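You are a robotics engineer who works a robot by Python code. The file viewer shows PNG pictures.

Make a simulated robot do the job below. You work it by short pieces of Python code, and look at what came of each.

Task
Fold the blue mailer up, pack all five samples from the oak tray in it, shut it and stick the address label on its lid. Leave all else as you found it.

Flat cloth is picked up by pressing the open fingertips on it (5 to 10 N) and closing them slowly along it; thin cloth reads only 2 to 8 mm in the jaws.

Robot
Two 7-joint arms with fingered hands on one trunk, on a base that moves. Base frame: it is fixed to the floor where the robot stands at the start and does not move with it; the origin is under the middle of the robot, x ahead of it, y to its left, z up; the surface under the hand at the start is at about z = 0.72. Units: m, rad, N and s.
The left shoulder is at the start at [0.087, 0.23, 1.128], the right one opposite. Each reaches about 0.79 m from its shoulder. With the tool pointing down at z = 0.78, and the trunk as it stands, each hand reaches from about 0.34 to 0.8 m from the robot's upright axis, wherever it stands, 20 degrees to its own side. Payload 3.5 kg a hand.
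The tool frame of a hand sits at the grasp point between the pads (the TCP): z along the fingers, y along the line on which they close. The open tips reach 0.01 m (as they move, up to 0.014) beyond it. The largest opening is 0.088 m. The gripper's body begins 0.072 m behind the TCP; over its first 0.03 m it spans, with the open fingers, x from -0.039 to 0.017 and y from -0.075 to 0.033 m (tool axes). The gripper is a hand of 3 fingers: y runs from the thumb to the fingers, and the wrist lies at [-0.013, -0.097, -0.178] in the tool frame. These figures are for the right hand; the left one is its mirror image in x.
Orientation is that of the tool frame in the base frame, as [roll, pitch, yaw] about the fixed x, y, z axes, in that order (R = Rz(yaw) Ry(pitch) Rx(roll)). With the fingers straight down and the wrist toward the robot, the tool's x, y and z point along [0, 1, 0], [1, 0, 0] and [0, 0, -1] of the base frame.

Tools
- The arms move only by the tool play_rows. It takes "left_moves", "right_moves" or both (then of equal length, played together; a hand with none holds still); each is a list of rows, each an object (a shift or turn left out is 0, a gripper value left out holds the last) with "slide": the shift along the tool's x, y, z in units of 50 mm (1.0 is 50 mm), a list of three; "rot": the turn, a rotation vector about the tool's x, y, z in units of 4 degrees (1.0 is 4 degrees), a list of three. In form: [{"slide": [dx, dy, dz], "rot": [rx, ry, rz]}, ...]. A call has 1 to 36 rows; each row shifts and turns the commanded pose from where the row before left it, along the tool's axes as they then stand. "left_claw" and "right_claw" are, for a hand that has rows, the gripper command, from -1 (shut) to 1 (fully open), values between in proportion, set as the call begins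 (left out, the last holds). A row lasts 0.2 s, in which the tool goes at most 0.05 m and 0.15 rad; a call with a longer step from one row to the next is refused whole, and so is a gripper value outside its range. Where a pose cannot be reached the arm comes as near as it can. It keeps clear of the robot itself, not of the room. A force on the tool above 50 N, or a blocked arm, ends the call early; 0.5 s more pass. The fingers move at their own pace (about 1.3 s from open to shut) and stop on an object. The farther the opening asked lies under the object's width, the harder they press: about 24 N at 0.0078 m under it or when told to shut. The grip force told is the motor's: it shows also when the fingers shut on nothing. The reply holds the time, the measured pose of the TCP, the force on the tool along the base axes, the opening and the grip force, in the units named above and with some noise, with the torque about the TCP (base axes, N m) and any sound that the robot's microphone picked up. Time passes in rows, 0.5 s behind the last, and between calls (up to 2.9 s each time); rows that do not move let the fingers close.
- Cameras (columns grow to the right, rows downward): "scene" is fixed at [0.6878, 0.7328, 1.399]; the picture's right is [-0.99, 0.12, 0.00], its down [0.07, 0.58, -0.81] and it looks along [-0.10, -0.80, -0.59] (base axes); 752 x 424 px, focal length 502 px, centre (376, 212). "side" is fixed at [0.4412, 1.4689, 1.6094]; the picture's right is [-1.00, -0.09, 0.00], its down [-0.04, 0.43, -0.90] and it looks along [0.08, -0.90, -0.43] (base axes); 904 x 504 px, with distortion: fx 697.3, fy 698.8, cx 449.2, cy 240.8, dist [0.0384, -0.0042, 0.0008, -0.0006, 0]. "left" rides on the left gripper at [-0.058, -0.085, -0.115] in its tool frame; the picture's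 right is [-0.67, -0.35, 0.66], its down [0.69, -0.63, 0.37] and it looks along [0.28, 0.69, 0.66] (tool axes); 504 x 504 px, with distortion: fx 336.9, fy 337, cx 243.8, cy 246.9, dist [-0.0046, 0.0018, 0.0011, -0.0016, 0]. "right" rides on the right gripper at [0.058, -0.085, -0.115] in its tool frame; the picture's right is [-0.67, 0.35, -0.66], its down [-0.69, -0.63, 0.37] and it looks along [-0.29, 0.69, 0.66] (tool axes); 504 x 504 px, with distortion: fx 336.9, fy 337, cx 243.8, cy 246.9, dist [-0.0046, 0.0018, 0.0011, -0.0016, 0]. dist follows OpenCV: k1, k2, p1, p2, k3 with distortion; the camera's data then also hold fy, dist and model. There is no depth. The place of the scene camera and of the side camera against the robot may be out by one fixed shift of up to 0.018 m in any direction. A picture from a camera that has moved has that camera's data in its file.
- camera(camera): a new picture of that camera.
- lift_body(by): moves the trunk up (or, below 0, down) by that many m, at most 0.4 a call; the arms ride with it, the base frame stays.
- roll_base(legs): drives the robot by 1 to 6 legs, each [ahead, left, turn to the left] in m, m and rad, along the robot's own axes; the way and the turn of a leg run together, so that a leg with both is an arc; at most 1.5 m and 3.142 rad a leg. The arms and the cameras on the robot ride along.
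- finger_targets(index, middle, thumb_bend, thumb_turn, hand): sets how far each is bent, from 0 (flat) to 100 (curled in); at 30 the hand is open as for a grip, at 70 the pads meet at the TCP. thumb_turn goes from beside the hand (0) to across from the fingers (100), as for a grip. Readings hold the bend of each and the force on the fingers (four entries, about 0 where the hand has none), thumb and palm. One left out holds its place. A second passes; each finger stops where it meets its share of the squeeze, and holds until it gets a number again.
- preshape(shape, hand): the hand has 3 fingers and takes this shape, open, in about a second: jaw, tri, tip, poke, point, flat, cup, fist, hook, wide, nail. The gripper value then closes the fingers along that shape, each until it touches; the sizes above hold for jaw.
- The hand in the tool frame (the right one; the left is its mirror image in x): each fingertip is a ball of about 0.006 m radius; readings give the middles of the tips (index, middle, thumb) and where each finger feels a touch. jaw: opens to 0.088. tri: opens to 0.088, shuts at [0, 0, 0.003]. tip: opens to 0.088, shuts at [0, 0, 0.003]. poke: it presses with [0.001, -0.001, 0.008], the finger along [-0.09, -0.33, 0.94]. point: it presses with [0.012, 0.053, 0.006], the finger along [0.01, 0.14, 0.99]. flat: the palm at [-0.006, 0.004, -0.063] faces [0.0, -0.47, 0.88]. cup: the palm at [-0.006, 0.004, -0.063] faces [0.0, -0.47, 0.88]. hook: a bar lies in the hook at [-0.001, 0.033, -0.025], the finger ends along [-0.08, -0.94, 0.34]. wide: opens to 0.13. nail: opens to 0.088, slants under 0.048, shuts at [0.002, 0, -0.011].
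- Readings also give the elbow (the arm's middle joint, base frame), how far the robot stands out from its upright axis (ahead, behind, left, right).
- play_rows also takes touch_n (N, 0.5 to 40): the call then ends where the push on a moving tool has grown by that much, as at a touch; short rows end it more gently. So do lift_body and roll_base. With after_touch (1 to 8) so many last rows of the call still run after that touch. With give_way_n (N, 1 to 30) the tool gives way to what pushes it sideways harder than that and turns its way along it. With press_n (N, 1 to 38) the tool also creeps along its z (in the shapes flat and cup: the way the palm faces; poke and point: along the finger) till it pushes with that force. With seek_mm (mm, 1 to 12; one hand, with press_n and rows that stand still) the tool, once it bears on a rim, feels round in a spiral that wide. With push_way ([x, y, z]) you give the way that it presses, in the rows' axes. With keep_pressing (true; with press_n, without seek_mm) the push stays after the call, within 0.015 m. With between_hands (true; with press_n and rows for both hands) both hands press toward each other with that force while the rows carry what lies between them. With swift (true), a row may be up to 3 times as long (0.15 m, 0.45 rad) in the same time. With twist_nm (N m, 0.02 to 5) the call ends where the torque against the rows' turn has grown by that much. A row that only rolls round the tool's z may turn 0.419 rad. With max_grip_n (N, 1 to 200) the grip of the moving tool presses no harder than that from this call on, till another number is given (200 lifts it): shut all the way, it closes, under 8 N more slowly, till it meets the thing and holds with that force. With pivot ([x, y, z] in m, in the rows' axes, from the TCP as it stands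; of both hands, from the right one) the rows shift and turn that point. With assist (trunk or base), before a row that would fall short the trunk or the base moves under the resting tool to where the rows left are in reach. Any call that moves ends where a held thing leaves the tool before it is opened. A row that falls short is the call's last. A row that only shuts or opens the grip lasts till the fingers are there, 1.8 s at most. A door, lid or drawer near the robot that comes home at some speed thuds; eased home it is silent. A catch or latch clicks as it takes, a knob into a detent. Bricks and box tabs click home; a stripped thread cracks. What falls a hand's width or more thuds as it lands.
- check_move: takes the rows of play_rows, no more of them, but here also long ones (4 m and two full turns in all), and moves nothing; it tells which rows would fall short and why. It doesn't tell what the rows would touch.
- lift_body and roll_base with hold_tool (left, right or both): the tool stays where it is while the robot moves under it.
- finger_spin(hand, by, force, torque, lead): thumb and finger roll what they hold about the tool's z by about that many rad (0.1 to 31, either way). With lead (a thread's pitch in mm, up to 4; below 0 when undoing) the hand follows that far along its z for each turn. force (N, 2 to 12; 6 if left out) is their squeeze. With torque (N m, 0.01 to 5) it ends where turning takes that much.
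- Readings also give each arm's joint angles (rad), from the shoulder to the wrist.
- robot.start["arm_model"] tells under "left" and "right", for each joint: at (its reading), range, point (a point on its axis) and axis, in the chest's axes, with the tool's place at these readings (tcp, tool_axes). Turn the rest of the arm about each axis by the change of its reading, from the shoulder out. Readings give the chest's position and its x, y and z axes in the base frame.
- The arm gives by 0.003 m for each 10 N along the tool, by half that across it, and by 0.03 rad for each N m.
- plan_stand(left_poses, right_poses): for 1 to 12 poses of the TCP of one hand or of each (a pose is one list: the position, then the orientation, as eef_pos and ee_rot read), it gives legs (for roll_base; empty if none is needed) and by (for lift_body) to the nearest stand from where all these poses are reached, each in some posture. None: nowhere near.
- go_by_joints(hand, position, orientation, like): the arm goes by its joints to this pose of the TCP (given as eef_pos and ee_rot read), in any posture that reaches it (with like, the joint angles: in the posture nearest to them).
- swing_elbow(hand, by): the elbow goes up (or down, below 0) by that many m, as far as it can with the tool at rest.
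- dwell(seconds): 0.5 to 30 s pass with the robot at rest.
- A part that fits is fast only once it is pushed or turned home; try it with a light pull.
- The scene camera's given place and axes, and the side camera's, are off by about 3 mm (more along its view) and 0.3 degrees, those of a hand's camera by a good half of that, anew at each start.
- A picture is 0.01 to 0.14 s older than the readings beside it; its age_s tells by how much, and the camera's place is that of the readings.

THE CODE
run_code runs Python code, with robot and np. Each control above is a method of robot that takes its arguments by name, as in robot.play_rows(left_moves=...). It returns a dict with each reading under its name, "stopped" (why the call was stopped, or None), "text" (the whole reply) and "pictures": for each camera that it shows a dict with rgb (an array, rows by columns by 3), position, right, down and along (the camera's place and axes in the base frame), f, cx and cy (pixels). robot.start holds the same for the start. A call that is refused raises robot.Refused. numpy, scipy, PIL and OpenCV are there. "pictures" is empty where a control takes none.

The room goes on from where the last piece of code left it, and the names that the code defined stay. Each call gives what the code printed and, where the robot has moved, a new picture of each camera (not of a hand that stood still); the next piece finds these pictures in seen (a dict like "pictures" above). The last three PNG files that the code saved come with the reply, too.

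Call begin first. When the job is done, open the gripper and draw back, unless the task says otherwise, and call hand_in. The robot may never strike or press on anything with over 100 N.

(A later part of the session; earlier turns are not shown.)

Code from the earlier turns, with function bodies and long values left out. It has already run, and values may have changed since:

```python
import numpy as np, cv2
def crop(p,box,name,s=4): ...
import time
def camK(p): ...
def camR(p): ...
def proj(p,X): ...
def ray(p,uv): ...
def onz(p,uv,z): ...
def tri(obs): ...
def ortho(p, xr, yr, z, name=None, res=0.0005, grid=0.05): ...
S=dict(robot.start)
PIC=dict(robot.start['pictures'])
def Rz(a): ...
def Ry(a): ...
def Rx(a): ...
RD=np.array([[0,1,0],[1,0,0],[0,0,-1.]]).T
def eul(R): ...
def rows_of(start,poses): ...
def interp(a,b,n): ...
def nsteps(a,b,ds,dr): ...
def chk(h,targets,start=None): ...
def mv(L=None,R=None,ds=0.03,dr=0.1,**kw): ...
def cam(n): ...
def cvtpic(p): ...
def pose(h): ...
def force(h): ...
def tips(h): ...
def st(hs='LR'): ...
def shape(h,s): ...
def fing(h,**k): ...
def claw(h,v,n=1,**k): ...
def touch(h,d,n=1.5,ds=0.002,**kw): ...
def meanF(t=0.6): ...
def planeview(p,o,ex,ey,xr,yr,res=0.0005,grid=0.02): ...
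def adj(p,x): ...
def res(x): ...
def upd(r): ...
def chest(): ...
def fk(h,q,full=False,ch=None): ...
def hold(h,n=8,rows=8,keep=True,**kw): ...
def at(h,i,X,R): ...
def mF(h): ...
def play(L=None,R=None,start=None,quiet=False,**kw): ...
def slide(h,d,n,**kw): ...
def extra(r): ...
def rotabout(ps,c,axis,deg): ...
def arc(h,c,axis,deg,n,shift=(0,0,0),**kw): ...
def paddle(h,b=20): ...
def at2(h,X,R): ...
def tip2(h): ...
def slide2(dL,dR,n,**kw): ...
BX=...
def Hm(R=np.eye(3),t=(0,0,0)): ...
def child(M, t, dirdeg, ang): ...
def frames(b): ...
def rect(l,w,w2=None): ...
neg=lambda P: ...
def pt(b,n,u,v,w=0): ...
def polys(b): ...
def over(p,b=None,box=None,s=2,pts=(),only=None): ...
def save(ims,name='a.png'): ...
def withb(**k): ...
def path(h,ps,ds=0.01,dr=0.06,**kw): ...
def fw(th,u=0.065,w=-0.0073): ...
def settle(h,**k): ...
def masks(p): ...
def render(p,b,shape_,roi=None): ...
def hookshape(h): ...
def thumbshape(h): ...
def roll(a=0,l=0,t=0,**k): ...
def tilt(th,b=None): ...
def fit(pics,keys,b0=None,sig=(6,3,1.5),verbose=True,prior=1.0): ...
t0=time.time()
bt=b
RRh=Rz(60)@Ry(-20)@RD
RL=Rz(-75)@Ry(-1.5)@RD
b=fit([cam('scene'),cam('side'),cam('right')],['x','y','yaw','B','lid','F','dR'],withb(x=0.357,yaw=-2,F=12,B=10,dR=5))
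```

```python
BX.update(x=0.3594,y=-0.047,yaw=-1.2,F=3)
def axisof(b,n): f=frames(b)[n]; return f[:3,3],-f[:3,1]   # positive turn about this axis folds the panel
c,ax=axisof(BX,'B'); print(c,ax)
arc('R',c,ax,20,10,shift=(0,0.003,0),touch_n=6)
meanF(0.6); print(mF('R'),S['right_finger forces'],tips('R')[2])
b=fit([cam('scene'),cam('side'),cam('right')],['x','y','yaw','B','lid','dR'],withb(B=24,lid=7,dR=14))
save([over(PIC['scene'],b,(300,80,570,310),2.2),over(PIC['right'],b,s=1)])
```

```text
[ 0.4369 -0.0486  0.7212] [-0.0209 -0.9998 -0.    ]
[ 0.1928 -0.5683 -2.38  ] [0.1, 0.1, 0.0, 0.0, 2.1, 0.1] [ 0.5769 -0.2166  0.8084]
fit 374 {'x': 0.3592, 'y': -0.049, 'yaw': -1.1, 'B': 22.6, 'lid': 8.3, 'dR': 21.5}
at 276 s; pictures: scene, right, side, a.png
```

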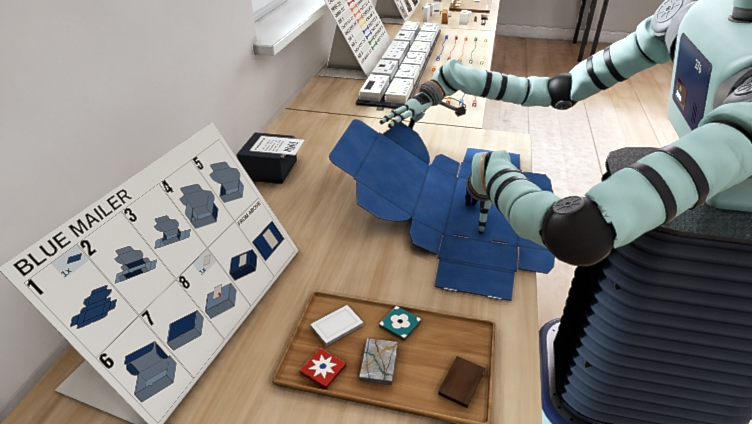

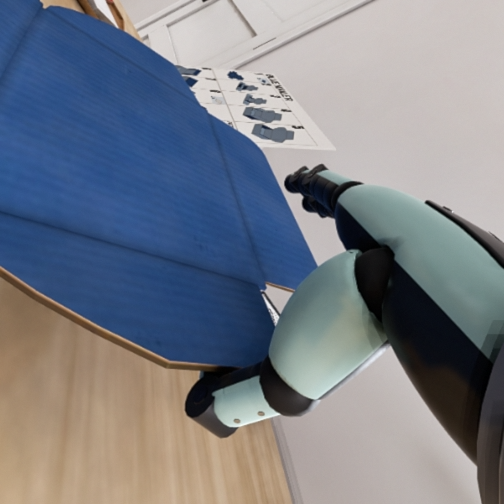

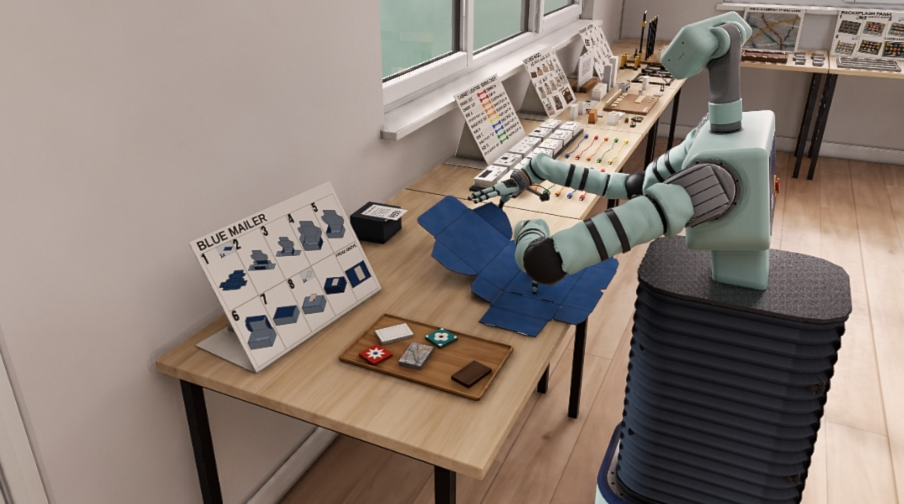

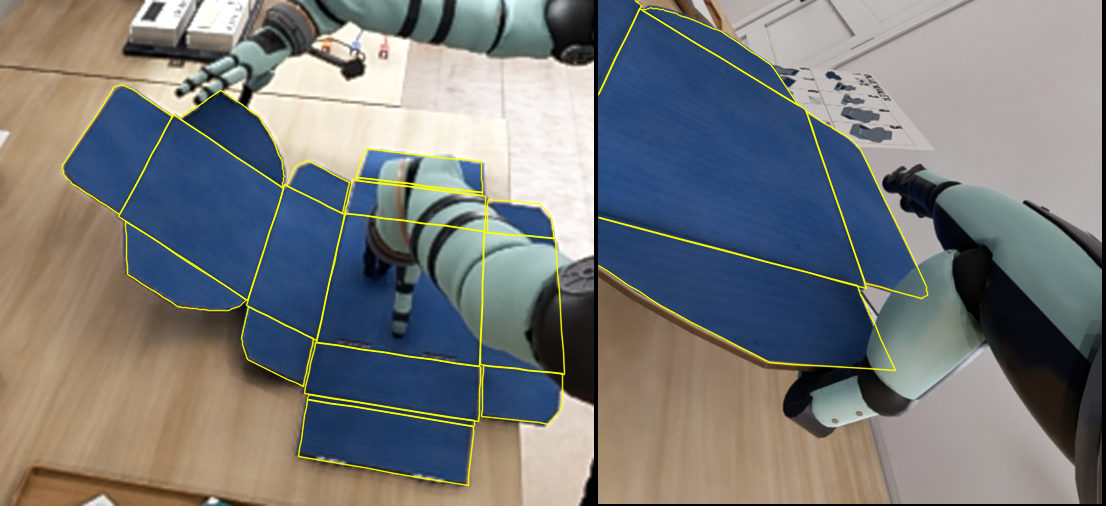

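```python
arc('R',c,ax,20,10,shift=(0,0.002,0),touch_n=6)
meanF(0.6); print(mF('R'),S['right_finger forces'],tips('R')[2])
b=fit([cam('scene'),cam('side'),cam('right')],['x','y','yaw','B','lid','dR'],withb(B=42,lid=9,dR=24))
i1=over(PIC['scene'],b,(300,40,570,310),2)
arc('R',c,ax,-36,14)
meanF(0.6); print(mF('R'),S['right_finger forces'],tips('R')[2])
b=fit([cam('scene'),cam('side'),cam('right')],['x','y','yaw','B','lid','dR'],withb(B=20,lid=0,dR=5))
save([i1,over(PIC['scene'],b,(300,40,570,310),2)])
```

```text
[ 1.7169 -0.2563 -0.83  ] [0.0, 0.0, 0.0, 0.1, 1.8, 0.0] [ 0.5384 -0.2179  0.8513]
fit 316 {'x': 0.3596, 'y': -0.0498, 'yaw': -1.4, 'B': 39.6, 'lid': 8.3, 'dR': 28.4}
[-0.4369 -1.2717 -0.11  ] [0.1, 0.0, 0.0, 0.0, 1.1, 0.0] [ 0.5964 -0.2177  0.7699]
fit 449 {'x': 0.359, 'y': -0.049, 'yaw': -1.4, 'B': 13.9, 'lid': -1.1, 'dR': 17.8}
at 287 s; pictures: scene, right, side, a.png
```

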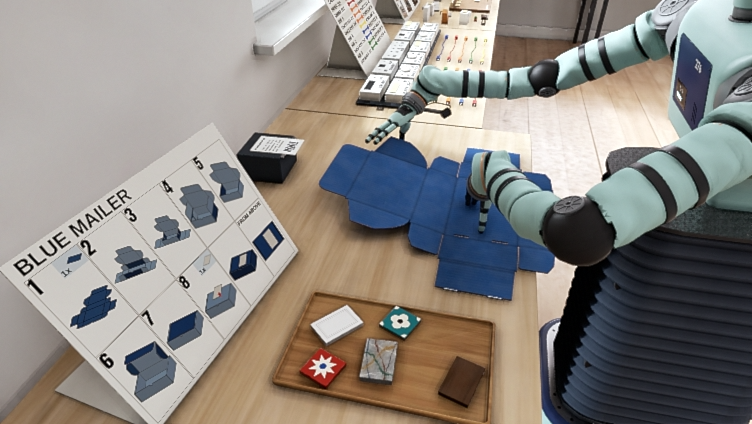

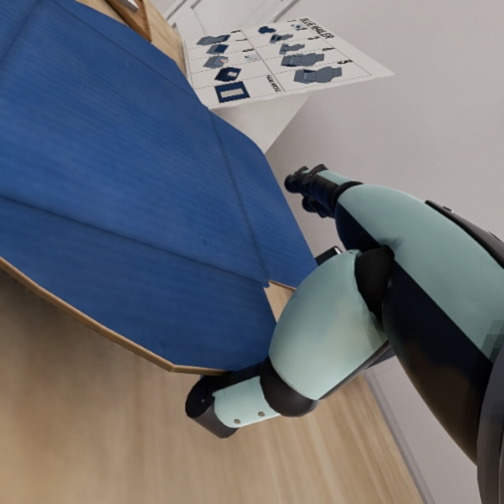

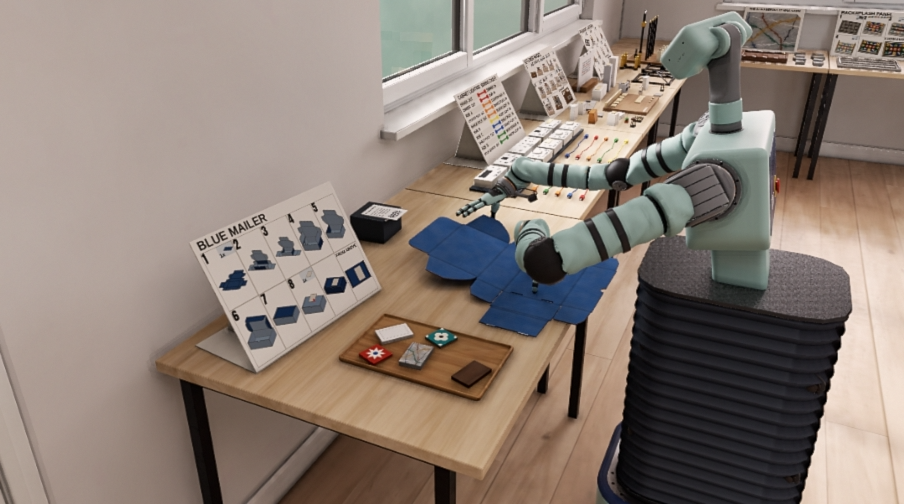

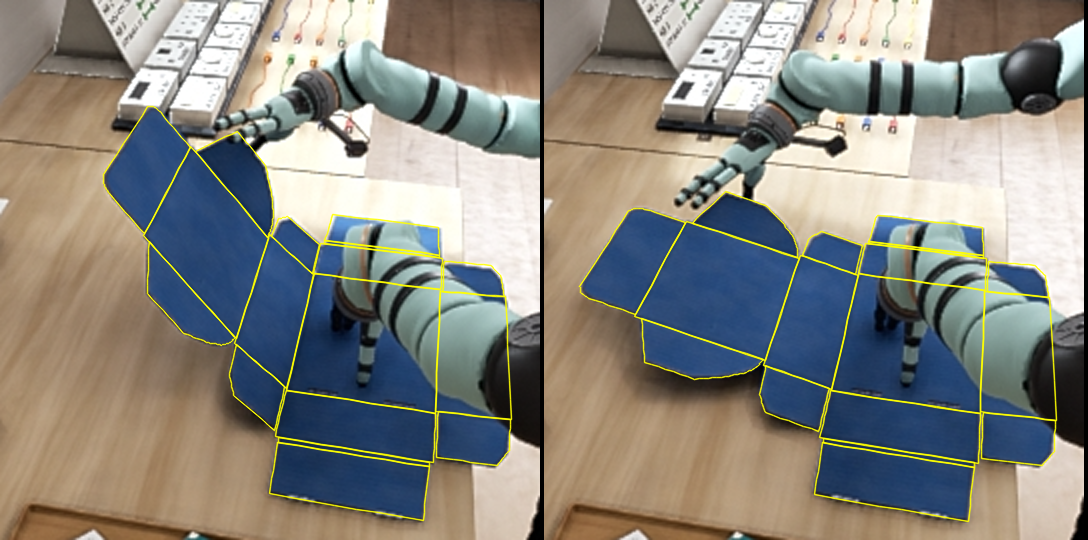

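```python
slide('R',[-0.012,-0.035,-0.006],8)
mv(R=([0.50,-0.33,0.90],Rz(30)@RD))
p,R=pose('L'); mv(L=(p+[0,0,0.06],R))
mv(L=([0.36,0.10,0.90],Rz(-40)@Ry(10)@RD),R=([0.36,-0.22,0.90],Rz(15)@Ry(10)@RD))
roll(-0.13)
BX=fit([cam('scene'),cam('side'),cam('right'),cam('left')],['x','y','yaw','B','lid','dR','F'],withb(B=14,lid=0,dR=10))
save([over(PIC['left'],BX,s=1),over(PIC['right'],BX,s=1)])
```

```text
robot [-0.2056 -0.031 ] -0.0
fit 2974 {'x': 0.362, 'y': -0.051, 'yaw': -1.8, 'B': -0.4, 'lid': -0.3, 'dR': 12.1, 'F': 31.7}
at 299 s; pictures: scene, right, left, side, a.png
```

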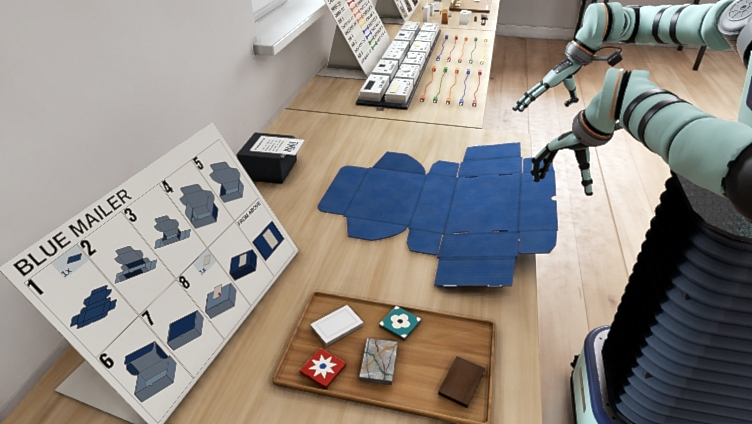

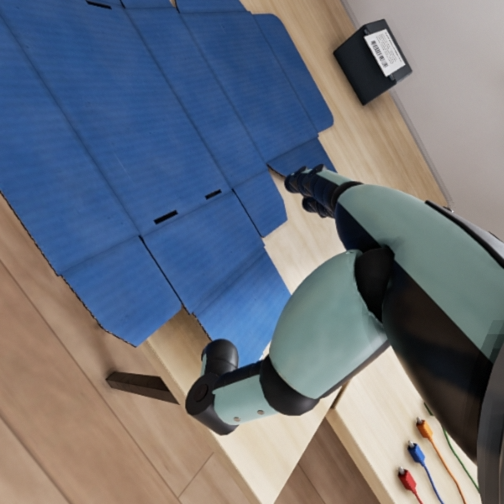

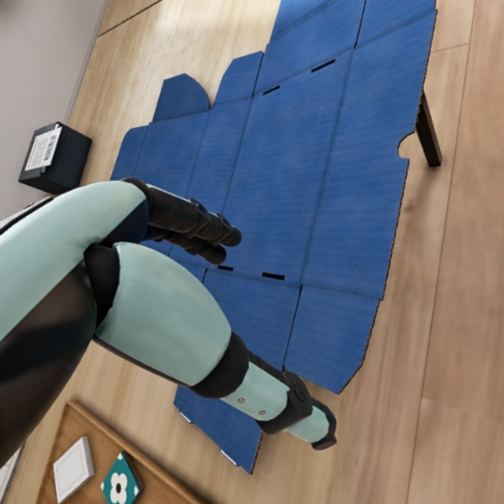

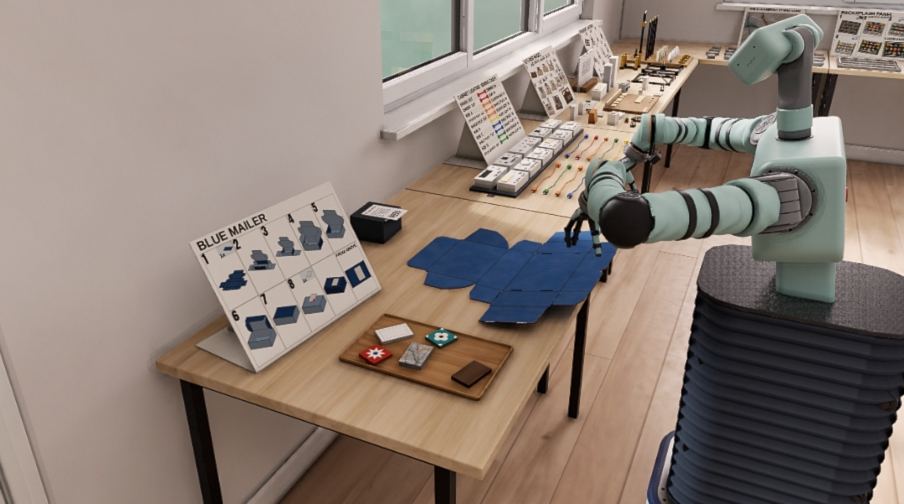

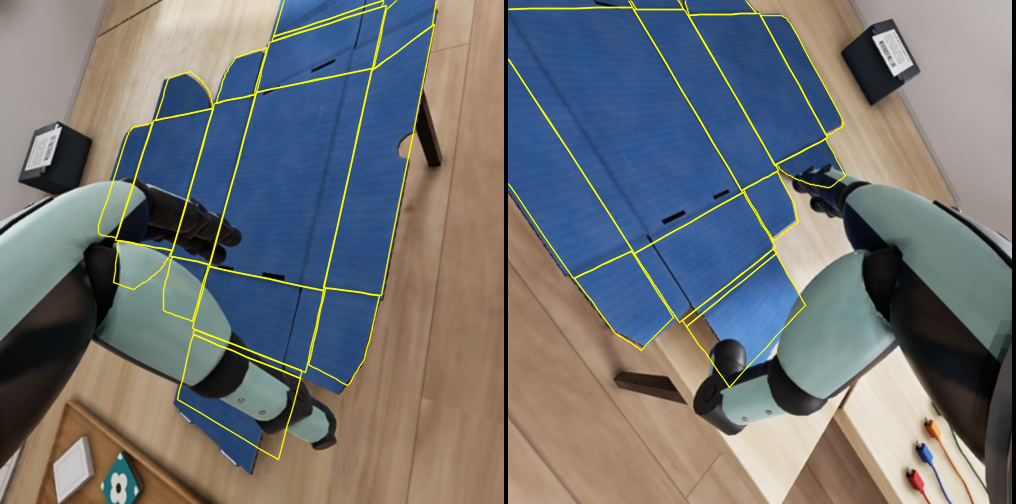

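```python
RL=Rz(-80)@Ry(-1.5)@RD
mv(L=([0.345,0.015,0.80],RL),R=at('R',2,[0.175,-0.11,0.84],Rz(0)@Ry(-20)@RD))
mv(L=([0.345,0.015,0.762],RL),ds=0.015)
mv(L=([0.345,0.015,0.734],RL),ds=0.004,touch_n=8)
hold('L',18); st('L')
BX=fit([cam('scene'),cam('side'),cam('right')],['x','y','yaw','B','lid','dR','F'],withb(x=0.36,y=-0.048,yaw=-1.5,B=14,lid=0,dR=12,F=3))
save([over(PIC['scene'],BX,(300,120,570,310),2.4),over(PIC['right'],BX,s=1)])
```

```text
L [0.3473 0.0149 0.7305] z [ 0.01 -0.03 -1.  ] y [ 0.18 -0.98  0.04] F [-2.   2.4 17.5] w 0.0853 jaw ff [0.0, 10.7, 0.0, 0.1, 6.4, 0.1] q [ 1.15  0.63 -1.11  1.27  1.88 -0.97 -0.52]
fit 516 {'x': 0.3585, 'y': -0.0496, 'yaw': -1.8, 'B': 11.4, 'lid': 2.3, 'dR': 11.9, 'F': -0.5}
at 306 s; pictures: scene, right, left, side, a.png
```

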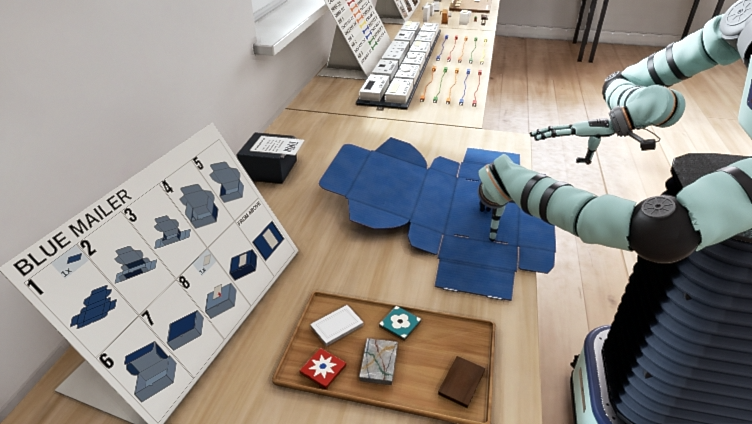

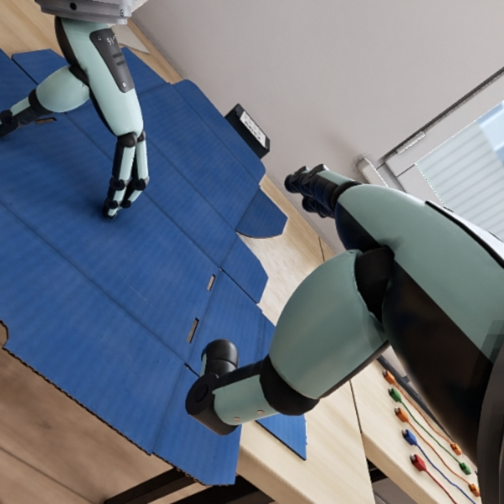

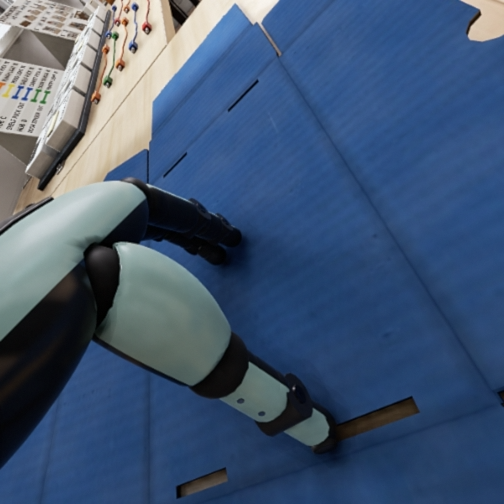

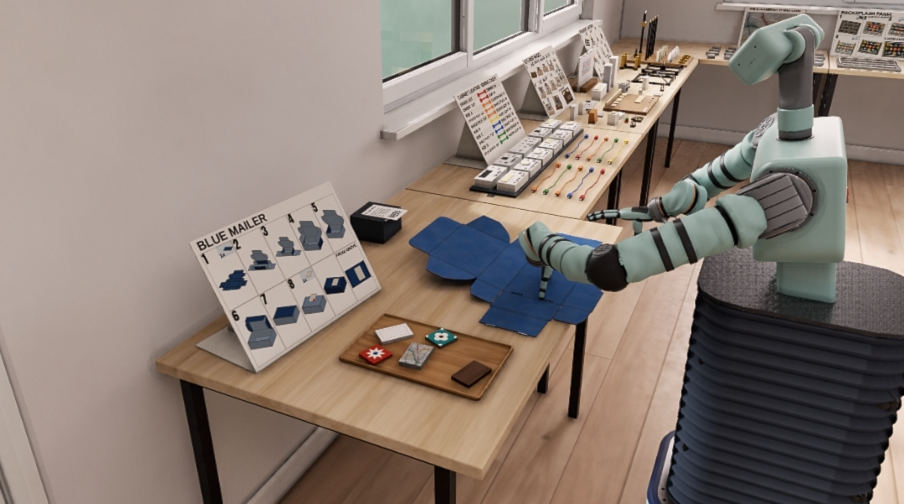

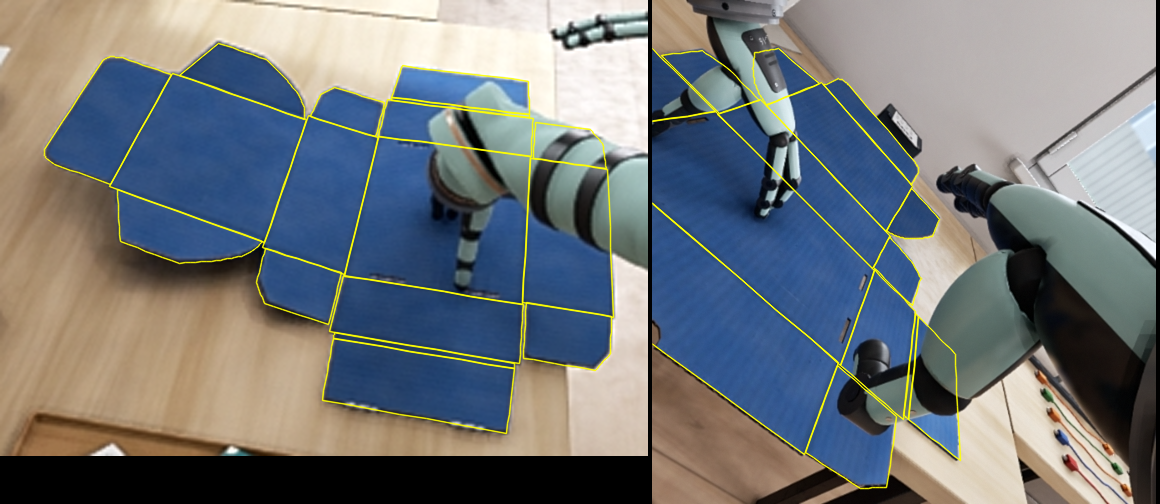

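```python
def fw(th,u=0.066,w=-0.0073):
    X=pt(withb(F=th),'F',u,0.058,w)
    return at('R',2,X,Rz(0)@Ry(np.interp(th,[0,90,140],[-20,0,15]))@RD)
path('R',[fw(-4,u=0.095)],ds=0.015)
path('R',[fw(-4,u=0.068)],ds=0.005,touch_n=3)
path('R',[fw(t) for t in range(0,91,5)],touch_n=9)
meanF(0.6); print(tips('R')[2],mF('R'),S['right_finger forces'])
path('R',[fw(t) for t in range(93,115,3)],touch_n=9)
meanF(1.0); print(tips('R')[2],mF('R'),S['right_finger forces'])
b=fit([cam('scene'),cam('side'),cam('left')],['x','y','yaw','F'],withb(F=110))
i1=over(PIC['left'],b,s=1)
path('R',[fw(t) for t in range(108,66,-6)]); meanF(1.0); print(mF('R'),S['right_finger forces'])
b=fit([cam('scene'),cam('side'),cam('left'),cam('right')],['x','y','yaw','F'],withb(F=88))
save([i1,over(PIC['left'],b,s=1),over(PIC['scene'],b,(420,140,600,310),2.5)])
```

```text
[ 0.2683 -0.1025  0.7851] [-3.6731 -1.2514 -1.46  ] [0.1, 0.0, 0.0, 0.1, 3.6, 0.0]
[ 0.3005 -0.1064  0.7852] [-4.1808  0.9673 -0.37  ] [0.0, 0.1, 0.0, 0.0, 3.5, 0.0]
fit 542 {'x': 0.3612, 'y': -0.0522, 'yaw': -0.8, 'F': 114.3}
[ 0.1538  0.3418 -0.05  ] [0.1, 0.0, 0.0, 0.1, 0.1, 0.1]
fit 1301 {'x': 0.3599, 'y': -0.0507, 'yaw': -0.7, 'F': 80.8}
at 323 s; pictures: scene, right, left, side, a.png
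```

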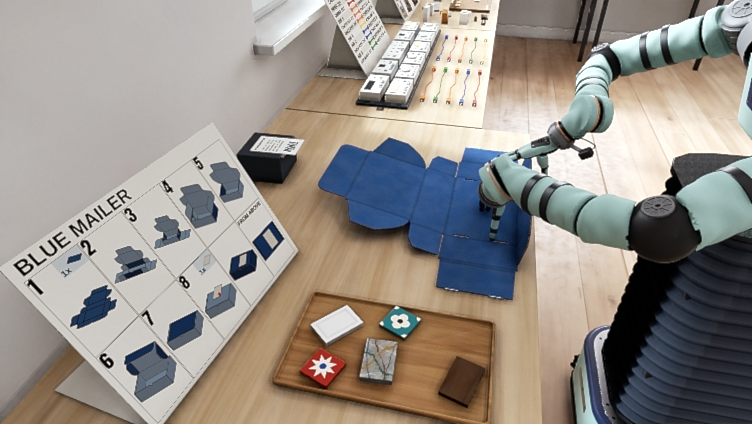

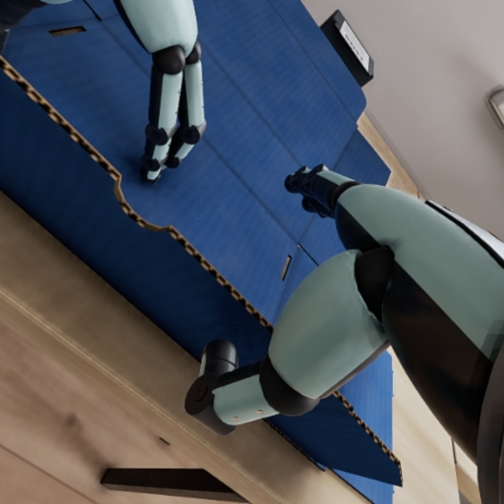

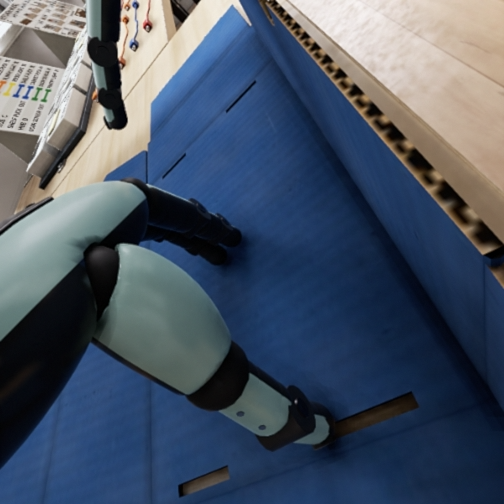

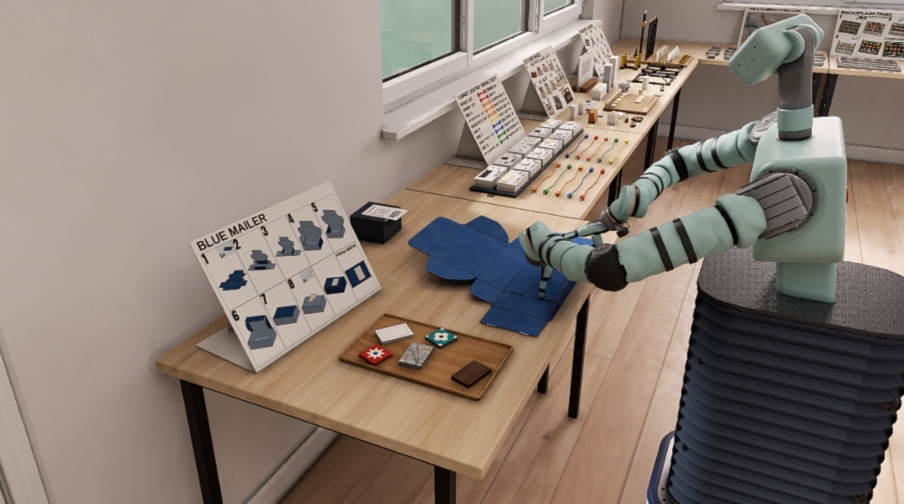

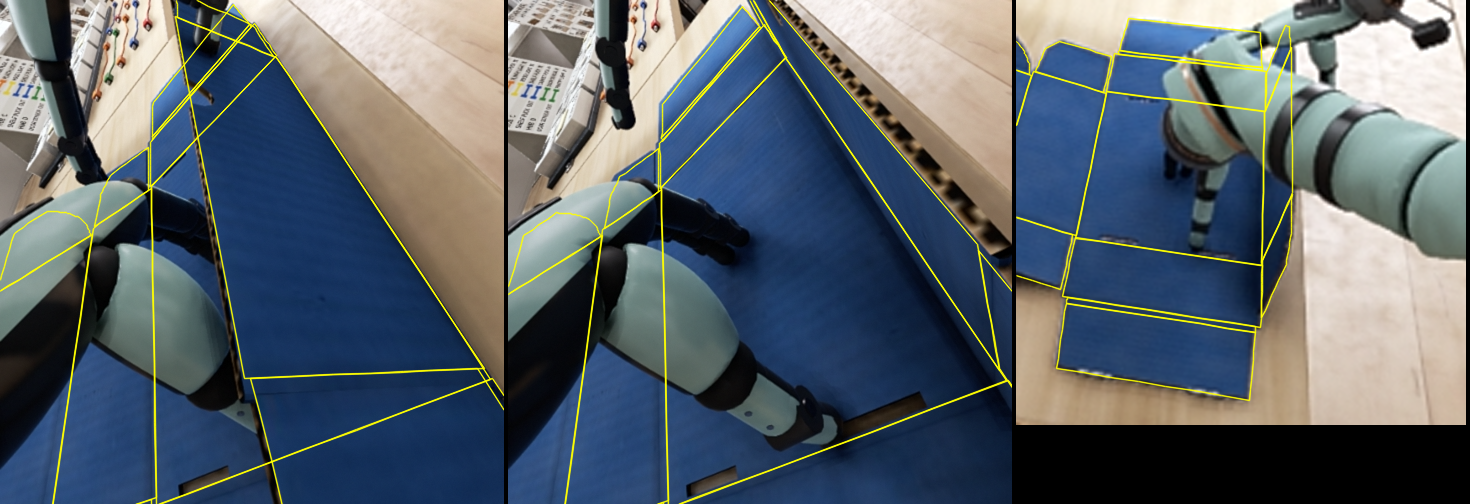

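```python
BX.update(x=0.3595,y=-0.0505,yaw=-0.8,F=80)
path('R',[fw(55)])
slide('L',[0,0,0.035],10)
mv(L=([0.372,0.008,0.765],RL),ds=0.01)
mv(L=([0.372,0.008,0.734],RL),ds=0.004,touch_n=8)
hold('L',18); st('L')
BX=fit([cam('scene'),cam('side'),cam('right')],['x','y','yaw','F'],withb(F=80))
path('R',[fw(t) for t in range(60,125,4)],touch_n=9)
meanF(1.5); print(tips('R')[2],mF('R'),S['right_finger forces'])
b=fit([cam('scene'),cam('side'),cam('left')],['x','y','yaw','F'],withb(F=122))
path('R',[fw(t) for t in range(118,69,-6)]); meanF(1.0); print(mF('R'),S['right_finger forces'])
b=fit([cam('scene'),cam('side'),cam('left'),cam('right')],['x','y','yaw','F'],withb(F=88))
save([over(PIC['left'],b,s=1),over(PIC['right'],b,s=1)])
```

```text
L [0.3722 0.0071 0.7302] z [ 0.02 -0.03 -1.  ] y [ 0.17 -0.98  0.04] F [-3.1  2.5 17.7] w 0.0857 jaw ff [0.0, 10.8, 0.1, 0.1, 7.0, 0.0] q [ 1.18  0.54 -1.06  1.1   1.92 -1.02 -0.61]
fit 1003 {'x': 0.361, 'y': -0.049, 'yaw': -1.2, 'F': 79.0}
[ 0.3092 -0.1079  0.7774] [-3.8008 -0.628   1.15  ] [0.0, 0.1, 0.0, 0.0, 3.4, 0.0]
fit 864 {'x': 0.3622, 'y': -0.0534, 'yaw': -0.2, 'F': 125.7}
[-0.0216  0.1197 -0.01  ] [0.1, 0.0, 0.0, 0.0, 0.0, 0.0]
fit 1226 {'x': 0.3621, 'y': -0.0517, 'yaw': -0.4, 'F': 91.2}
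at 344 s; pictures: scene, right, left, side, a.png
```

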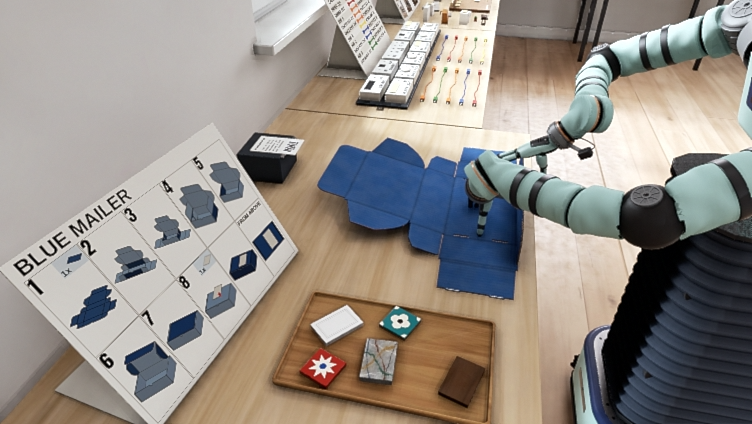

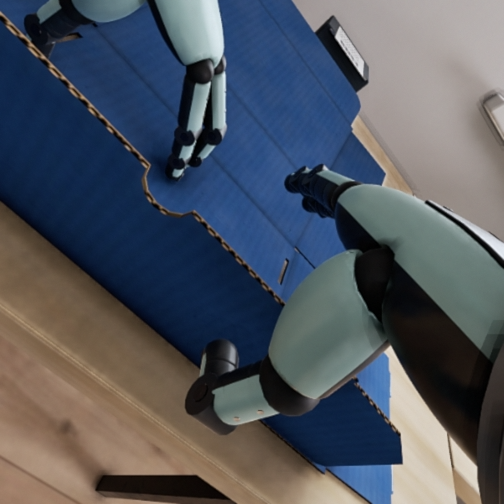

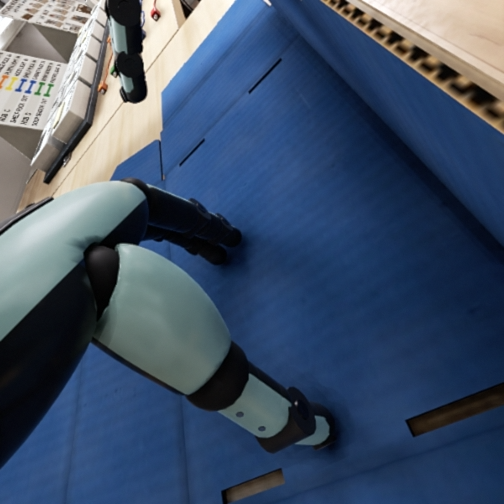

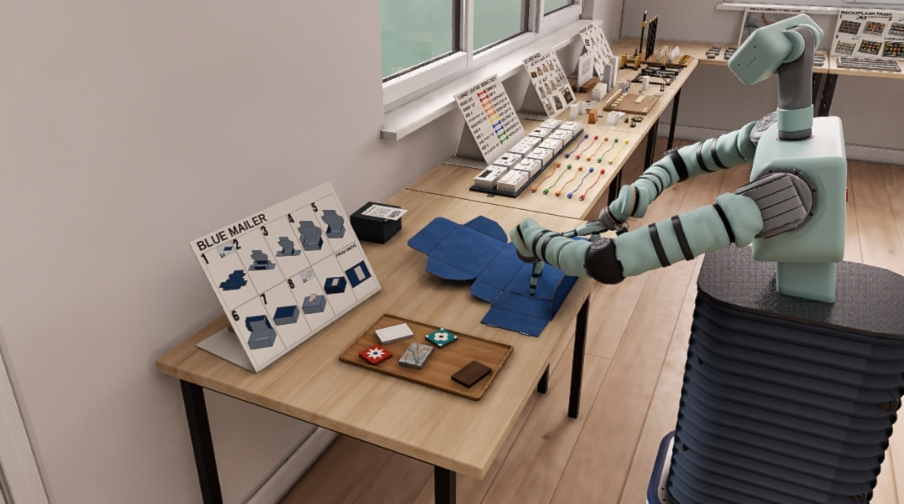

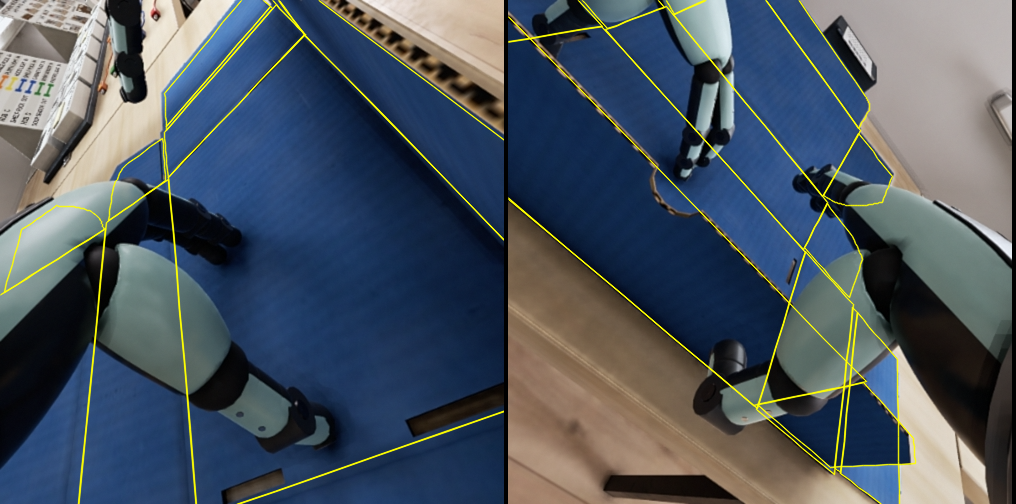

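```python
BX=dict(b); BX['F']=90
mv(R=([0.25,-0.2,0.88],Rz(20)@RD))
shape('R','point'); meanF(1.0); print(S['right_fingertips'])
def ear(h,n,phi,yaw,u=0.056,hh=0.051,w=-0.008,pitch=8):
    sg=1 if n in('eFL','eBR') else -1
    X=pt(withb(**{n:phi}),n,u,sg*hh,w)
    return at(h,0,X,Rz(yaw)@Ry(pitch)@RD)
def up(ps,d): return (ps[0]+[0,0,d],ps[1])
e=lambda t:ear('R','eFR',t,np.interp(t,[0,120],[20,50]))
ps=[up(e(-15),0.06),e(-15)]+[e(t) for t in range(0,125,20)]
print(chk('R',ps).split('\n')[0])
path('R',ps[:1],ds=0.03,dr=0.1); path('R',ps[1:2],ds=0.01,touch_n=3)
path('R',[e(t) for t in range(-10,61,7)],touch_n=6)
meanF(0.6); print(tips('R')[0],mF('R'),S['right_finger forces'])
save([over(cam('right'),withb(eFR=60),s=1),over(cam('left'),withb(eFR=60),s=1)])
```

```text
[[0.012, 0.0521, -0.0002], [-0.007, -0.0055, -0.0475], [0.015, 0.0261, -0.0232]]
every row is in reach
[ 0.3312 -0.2084  0.7725] [-0.657  -1.0425 -0.73  ] [1.1, 0.0, 0.0, 0.0, 0.0, 0.0]
at 360 s; pictures: scene, right, side, a.png
```

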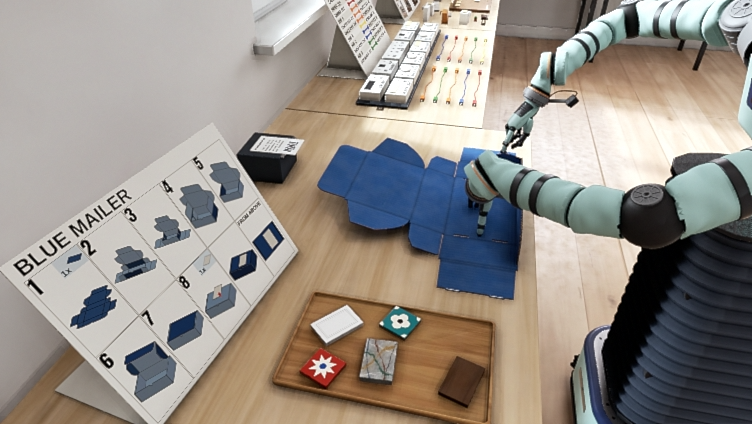

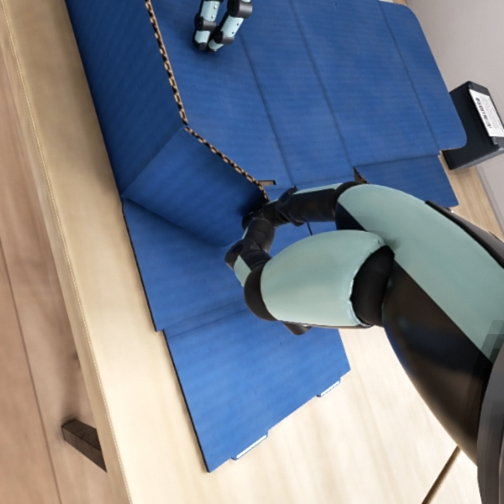

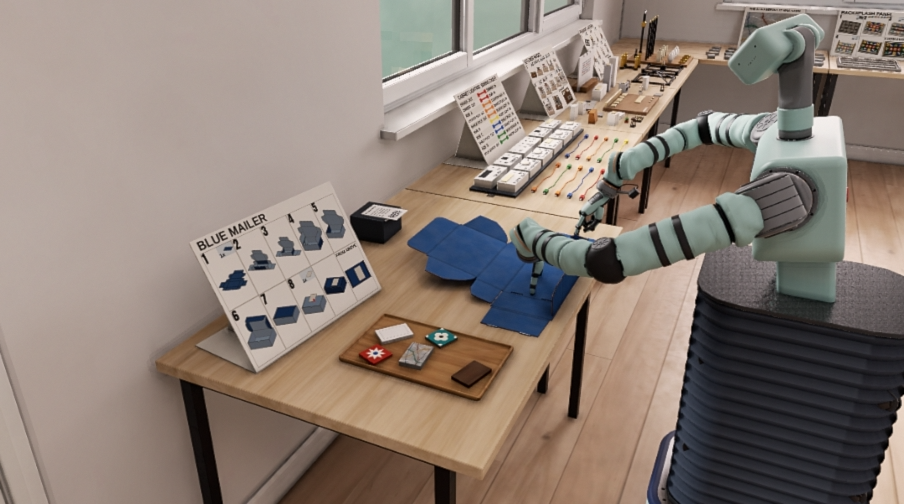

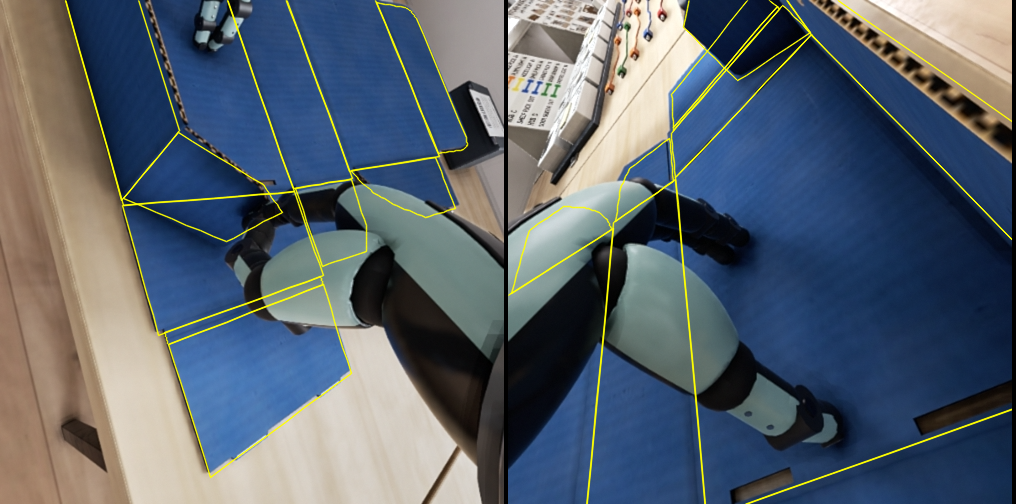

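```python
path('R',[e(t) for t in range(66,125,6)]+[e(124)],touch_n=6)
meanF(1.0); print(tips('R')[0],mF('R'),S['right_finger forces'])
i1=over(cam('left'),withb(eFR=124),s=1,only=['eFR','F','base'])
path('R',[e(t) for t in range(116,65,-8)])
path('R',[up(e(68),0.06)]); meanF(0.5)
b=fit([cam('scene'),cam('side'),cam('left'),cam('right')],['x','y','yaw','F','eFR'],withb(eFR=90))
save([i1,over(PIC['left'],b,s=1,only=['eFR','F','base']),over(PIC['right'],b,s=1,only=['eFR','F','base'])])
```

```text
[ 0.3327 -0.1459  0.7713] [ 0.3052 -0.6448  0.26  ] [1.0, 0.0, 0.0, 0.0, 0.0, 0.1]
fit 1134 {'x': 0.3621, 'y': -0.0523, 'yaw': -0.4, 'F': 89.3, 'eFR': 84.8}
at 371 s; pictures: scene, right, side, a.png
```

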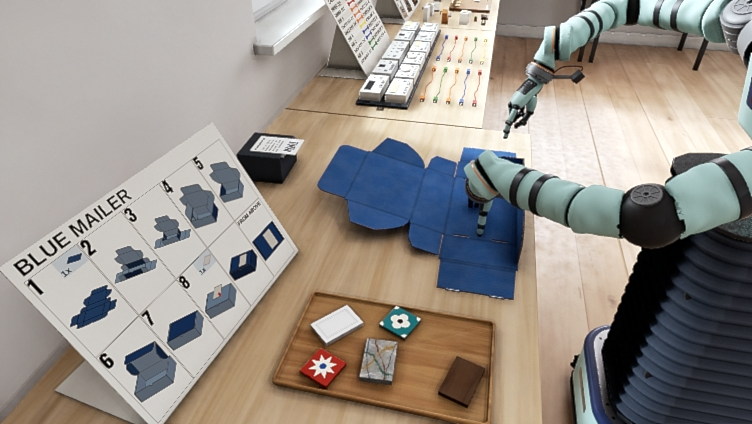

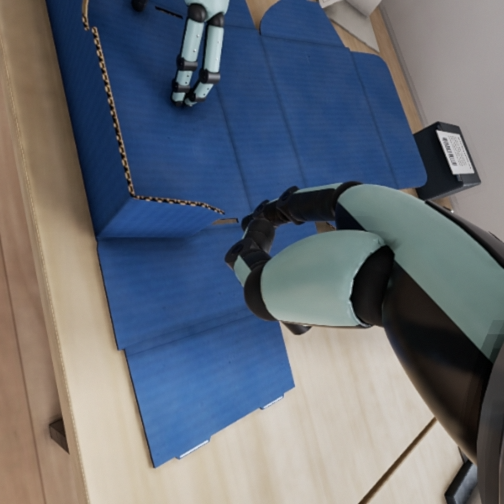

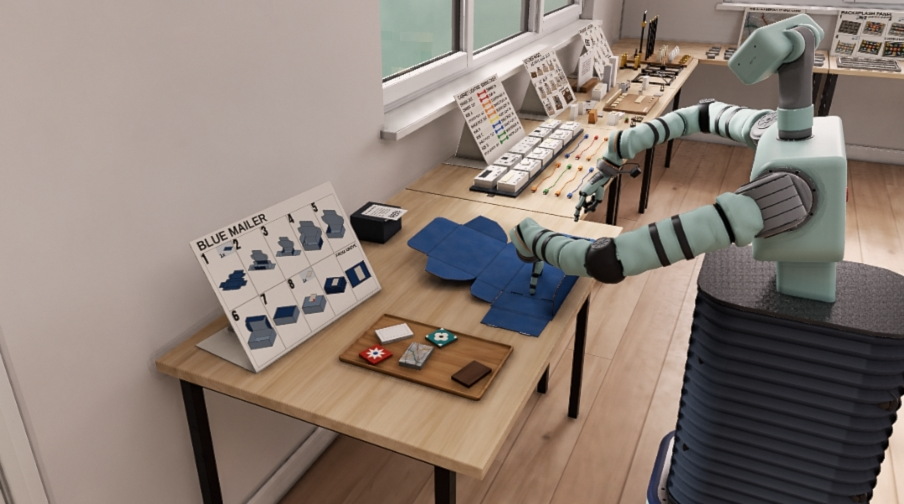

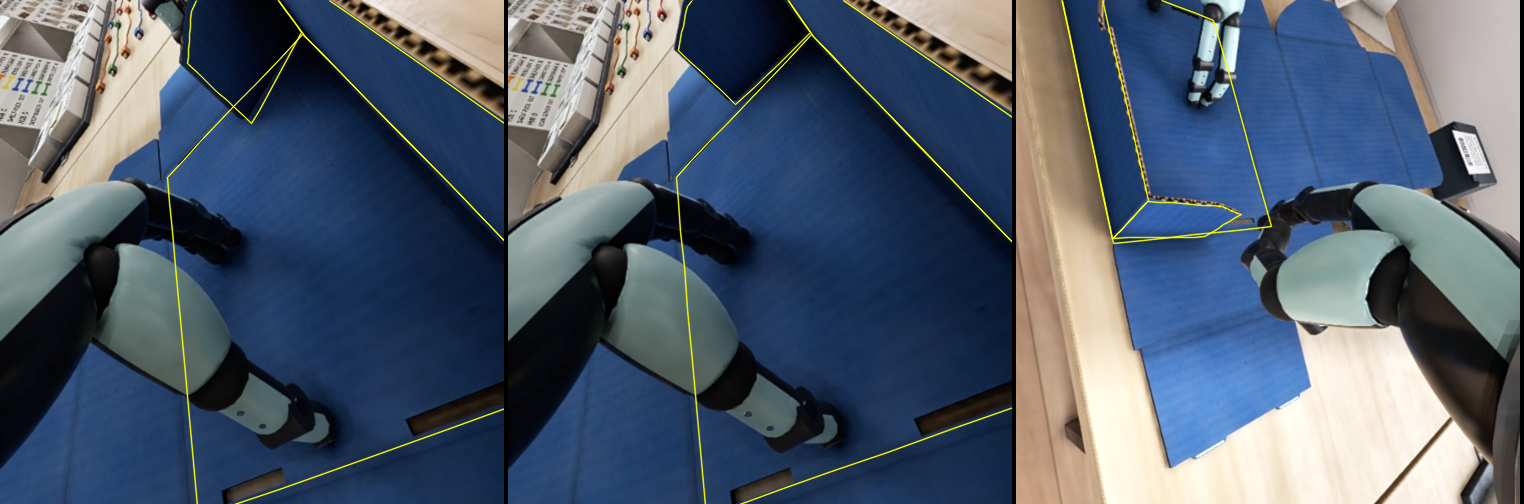

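```python
BX=dict(b)
def release(h,d=0.09):
    slide(h,[0,0,0.02],8); p,R=pose(h); mv(**{h:(p+[0,0,d-0.02],R)},ds=0.015)
def holdat(h,xy,R,n=15,z0=0.765,zs=0.734):
    mv(**{h:([xy[0],xy[1],z0],R)},ds=0.015,touch_n=6) if False else mv(**{h:([xy[0],xy[1],z0],R)},ds=0.015)
    mv(**{h:([xy[0],xy[1],zs],R)},ds=0.004,touch_n=8)
    hold(h,n); st(h)
mv(R=([0.33,-0.26,0.90],Rz(50)@RD))
release('L',0.13)
mv(L=([0.26,0.13,0.90],Rz(-25)@RD))
shape('R','jaw'); shape('L','point')
RRj=Rz(80)@Ry(-1.5)@RD
print(chk('R',[(np.array([0.385,-0.09,0.87]),RRj),(np.array([0.385,-0.09,0.73]),RRj)]).split('\n')[0])
mv(R=([0.385,-0.09,0.87],RRj))
holdat('R',(0.385,-0.09),RRj,15)
b=fit([cam('scene'),cam('side'),cam('left'),cam('right')],['x','y','yaw','F','eFR','B'])
save([over(PIC['left'],b,s=1),over(PIC['right'],b,s=1)])
```

```text
every row is in reach
R [ 0.3852 -0.0912  0.7304] z [ 0.01  0.03 -1.  ] y [0.18 0.98 0.04] F [-0.4 -3.9 15.6] w 0.0833 jaw ff [0.0, 10.6, 0.0, 0.0, 5.0, 0.1] q [ 1.16  0.53 -0.99  1.02  1.95 -1.1  -0.68]
fit 848 {'x': 0.3641, 'y': -0.05, 'yaw': -0.1, 'F': 89.0, 'eFR': 84.8, 'B': 12.7}
at 392 s; pictures: scene, right, left, side, a.png
```

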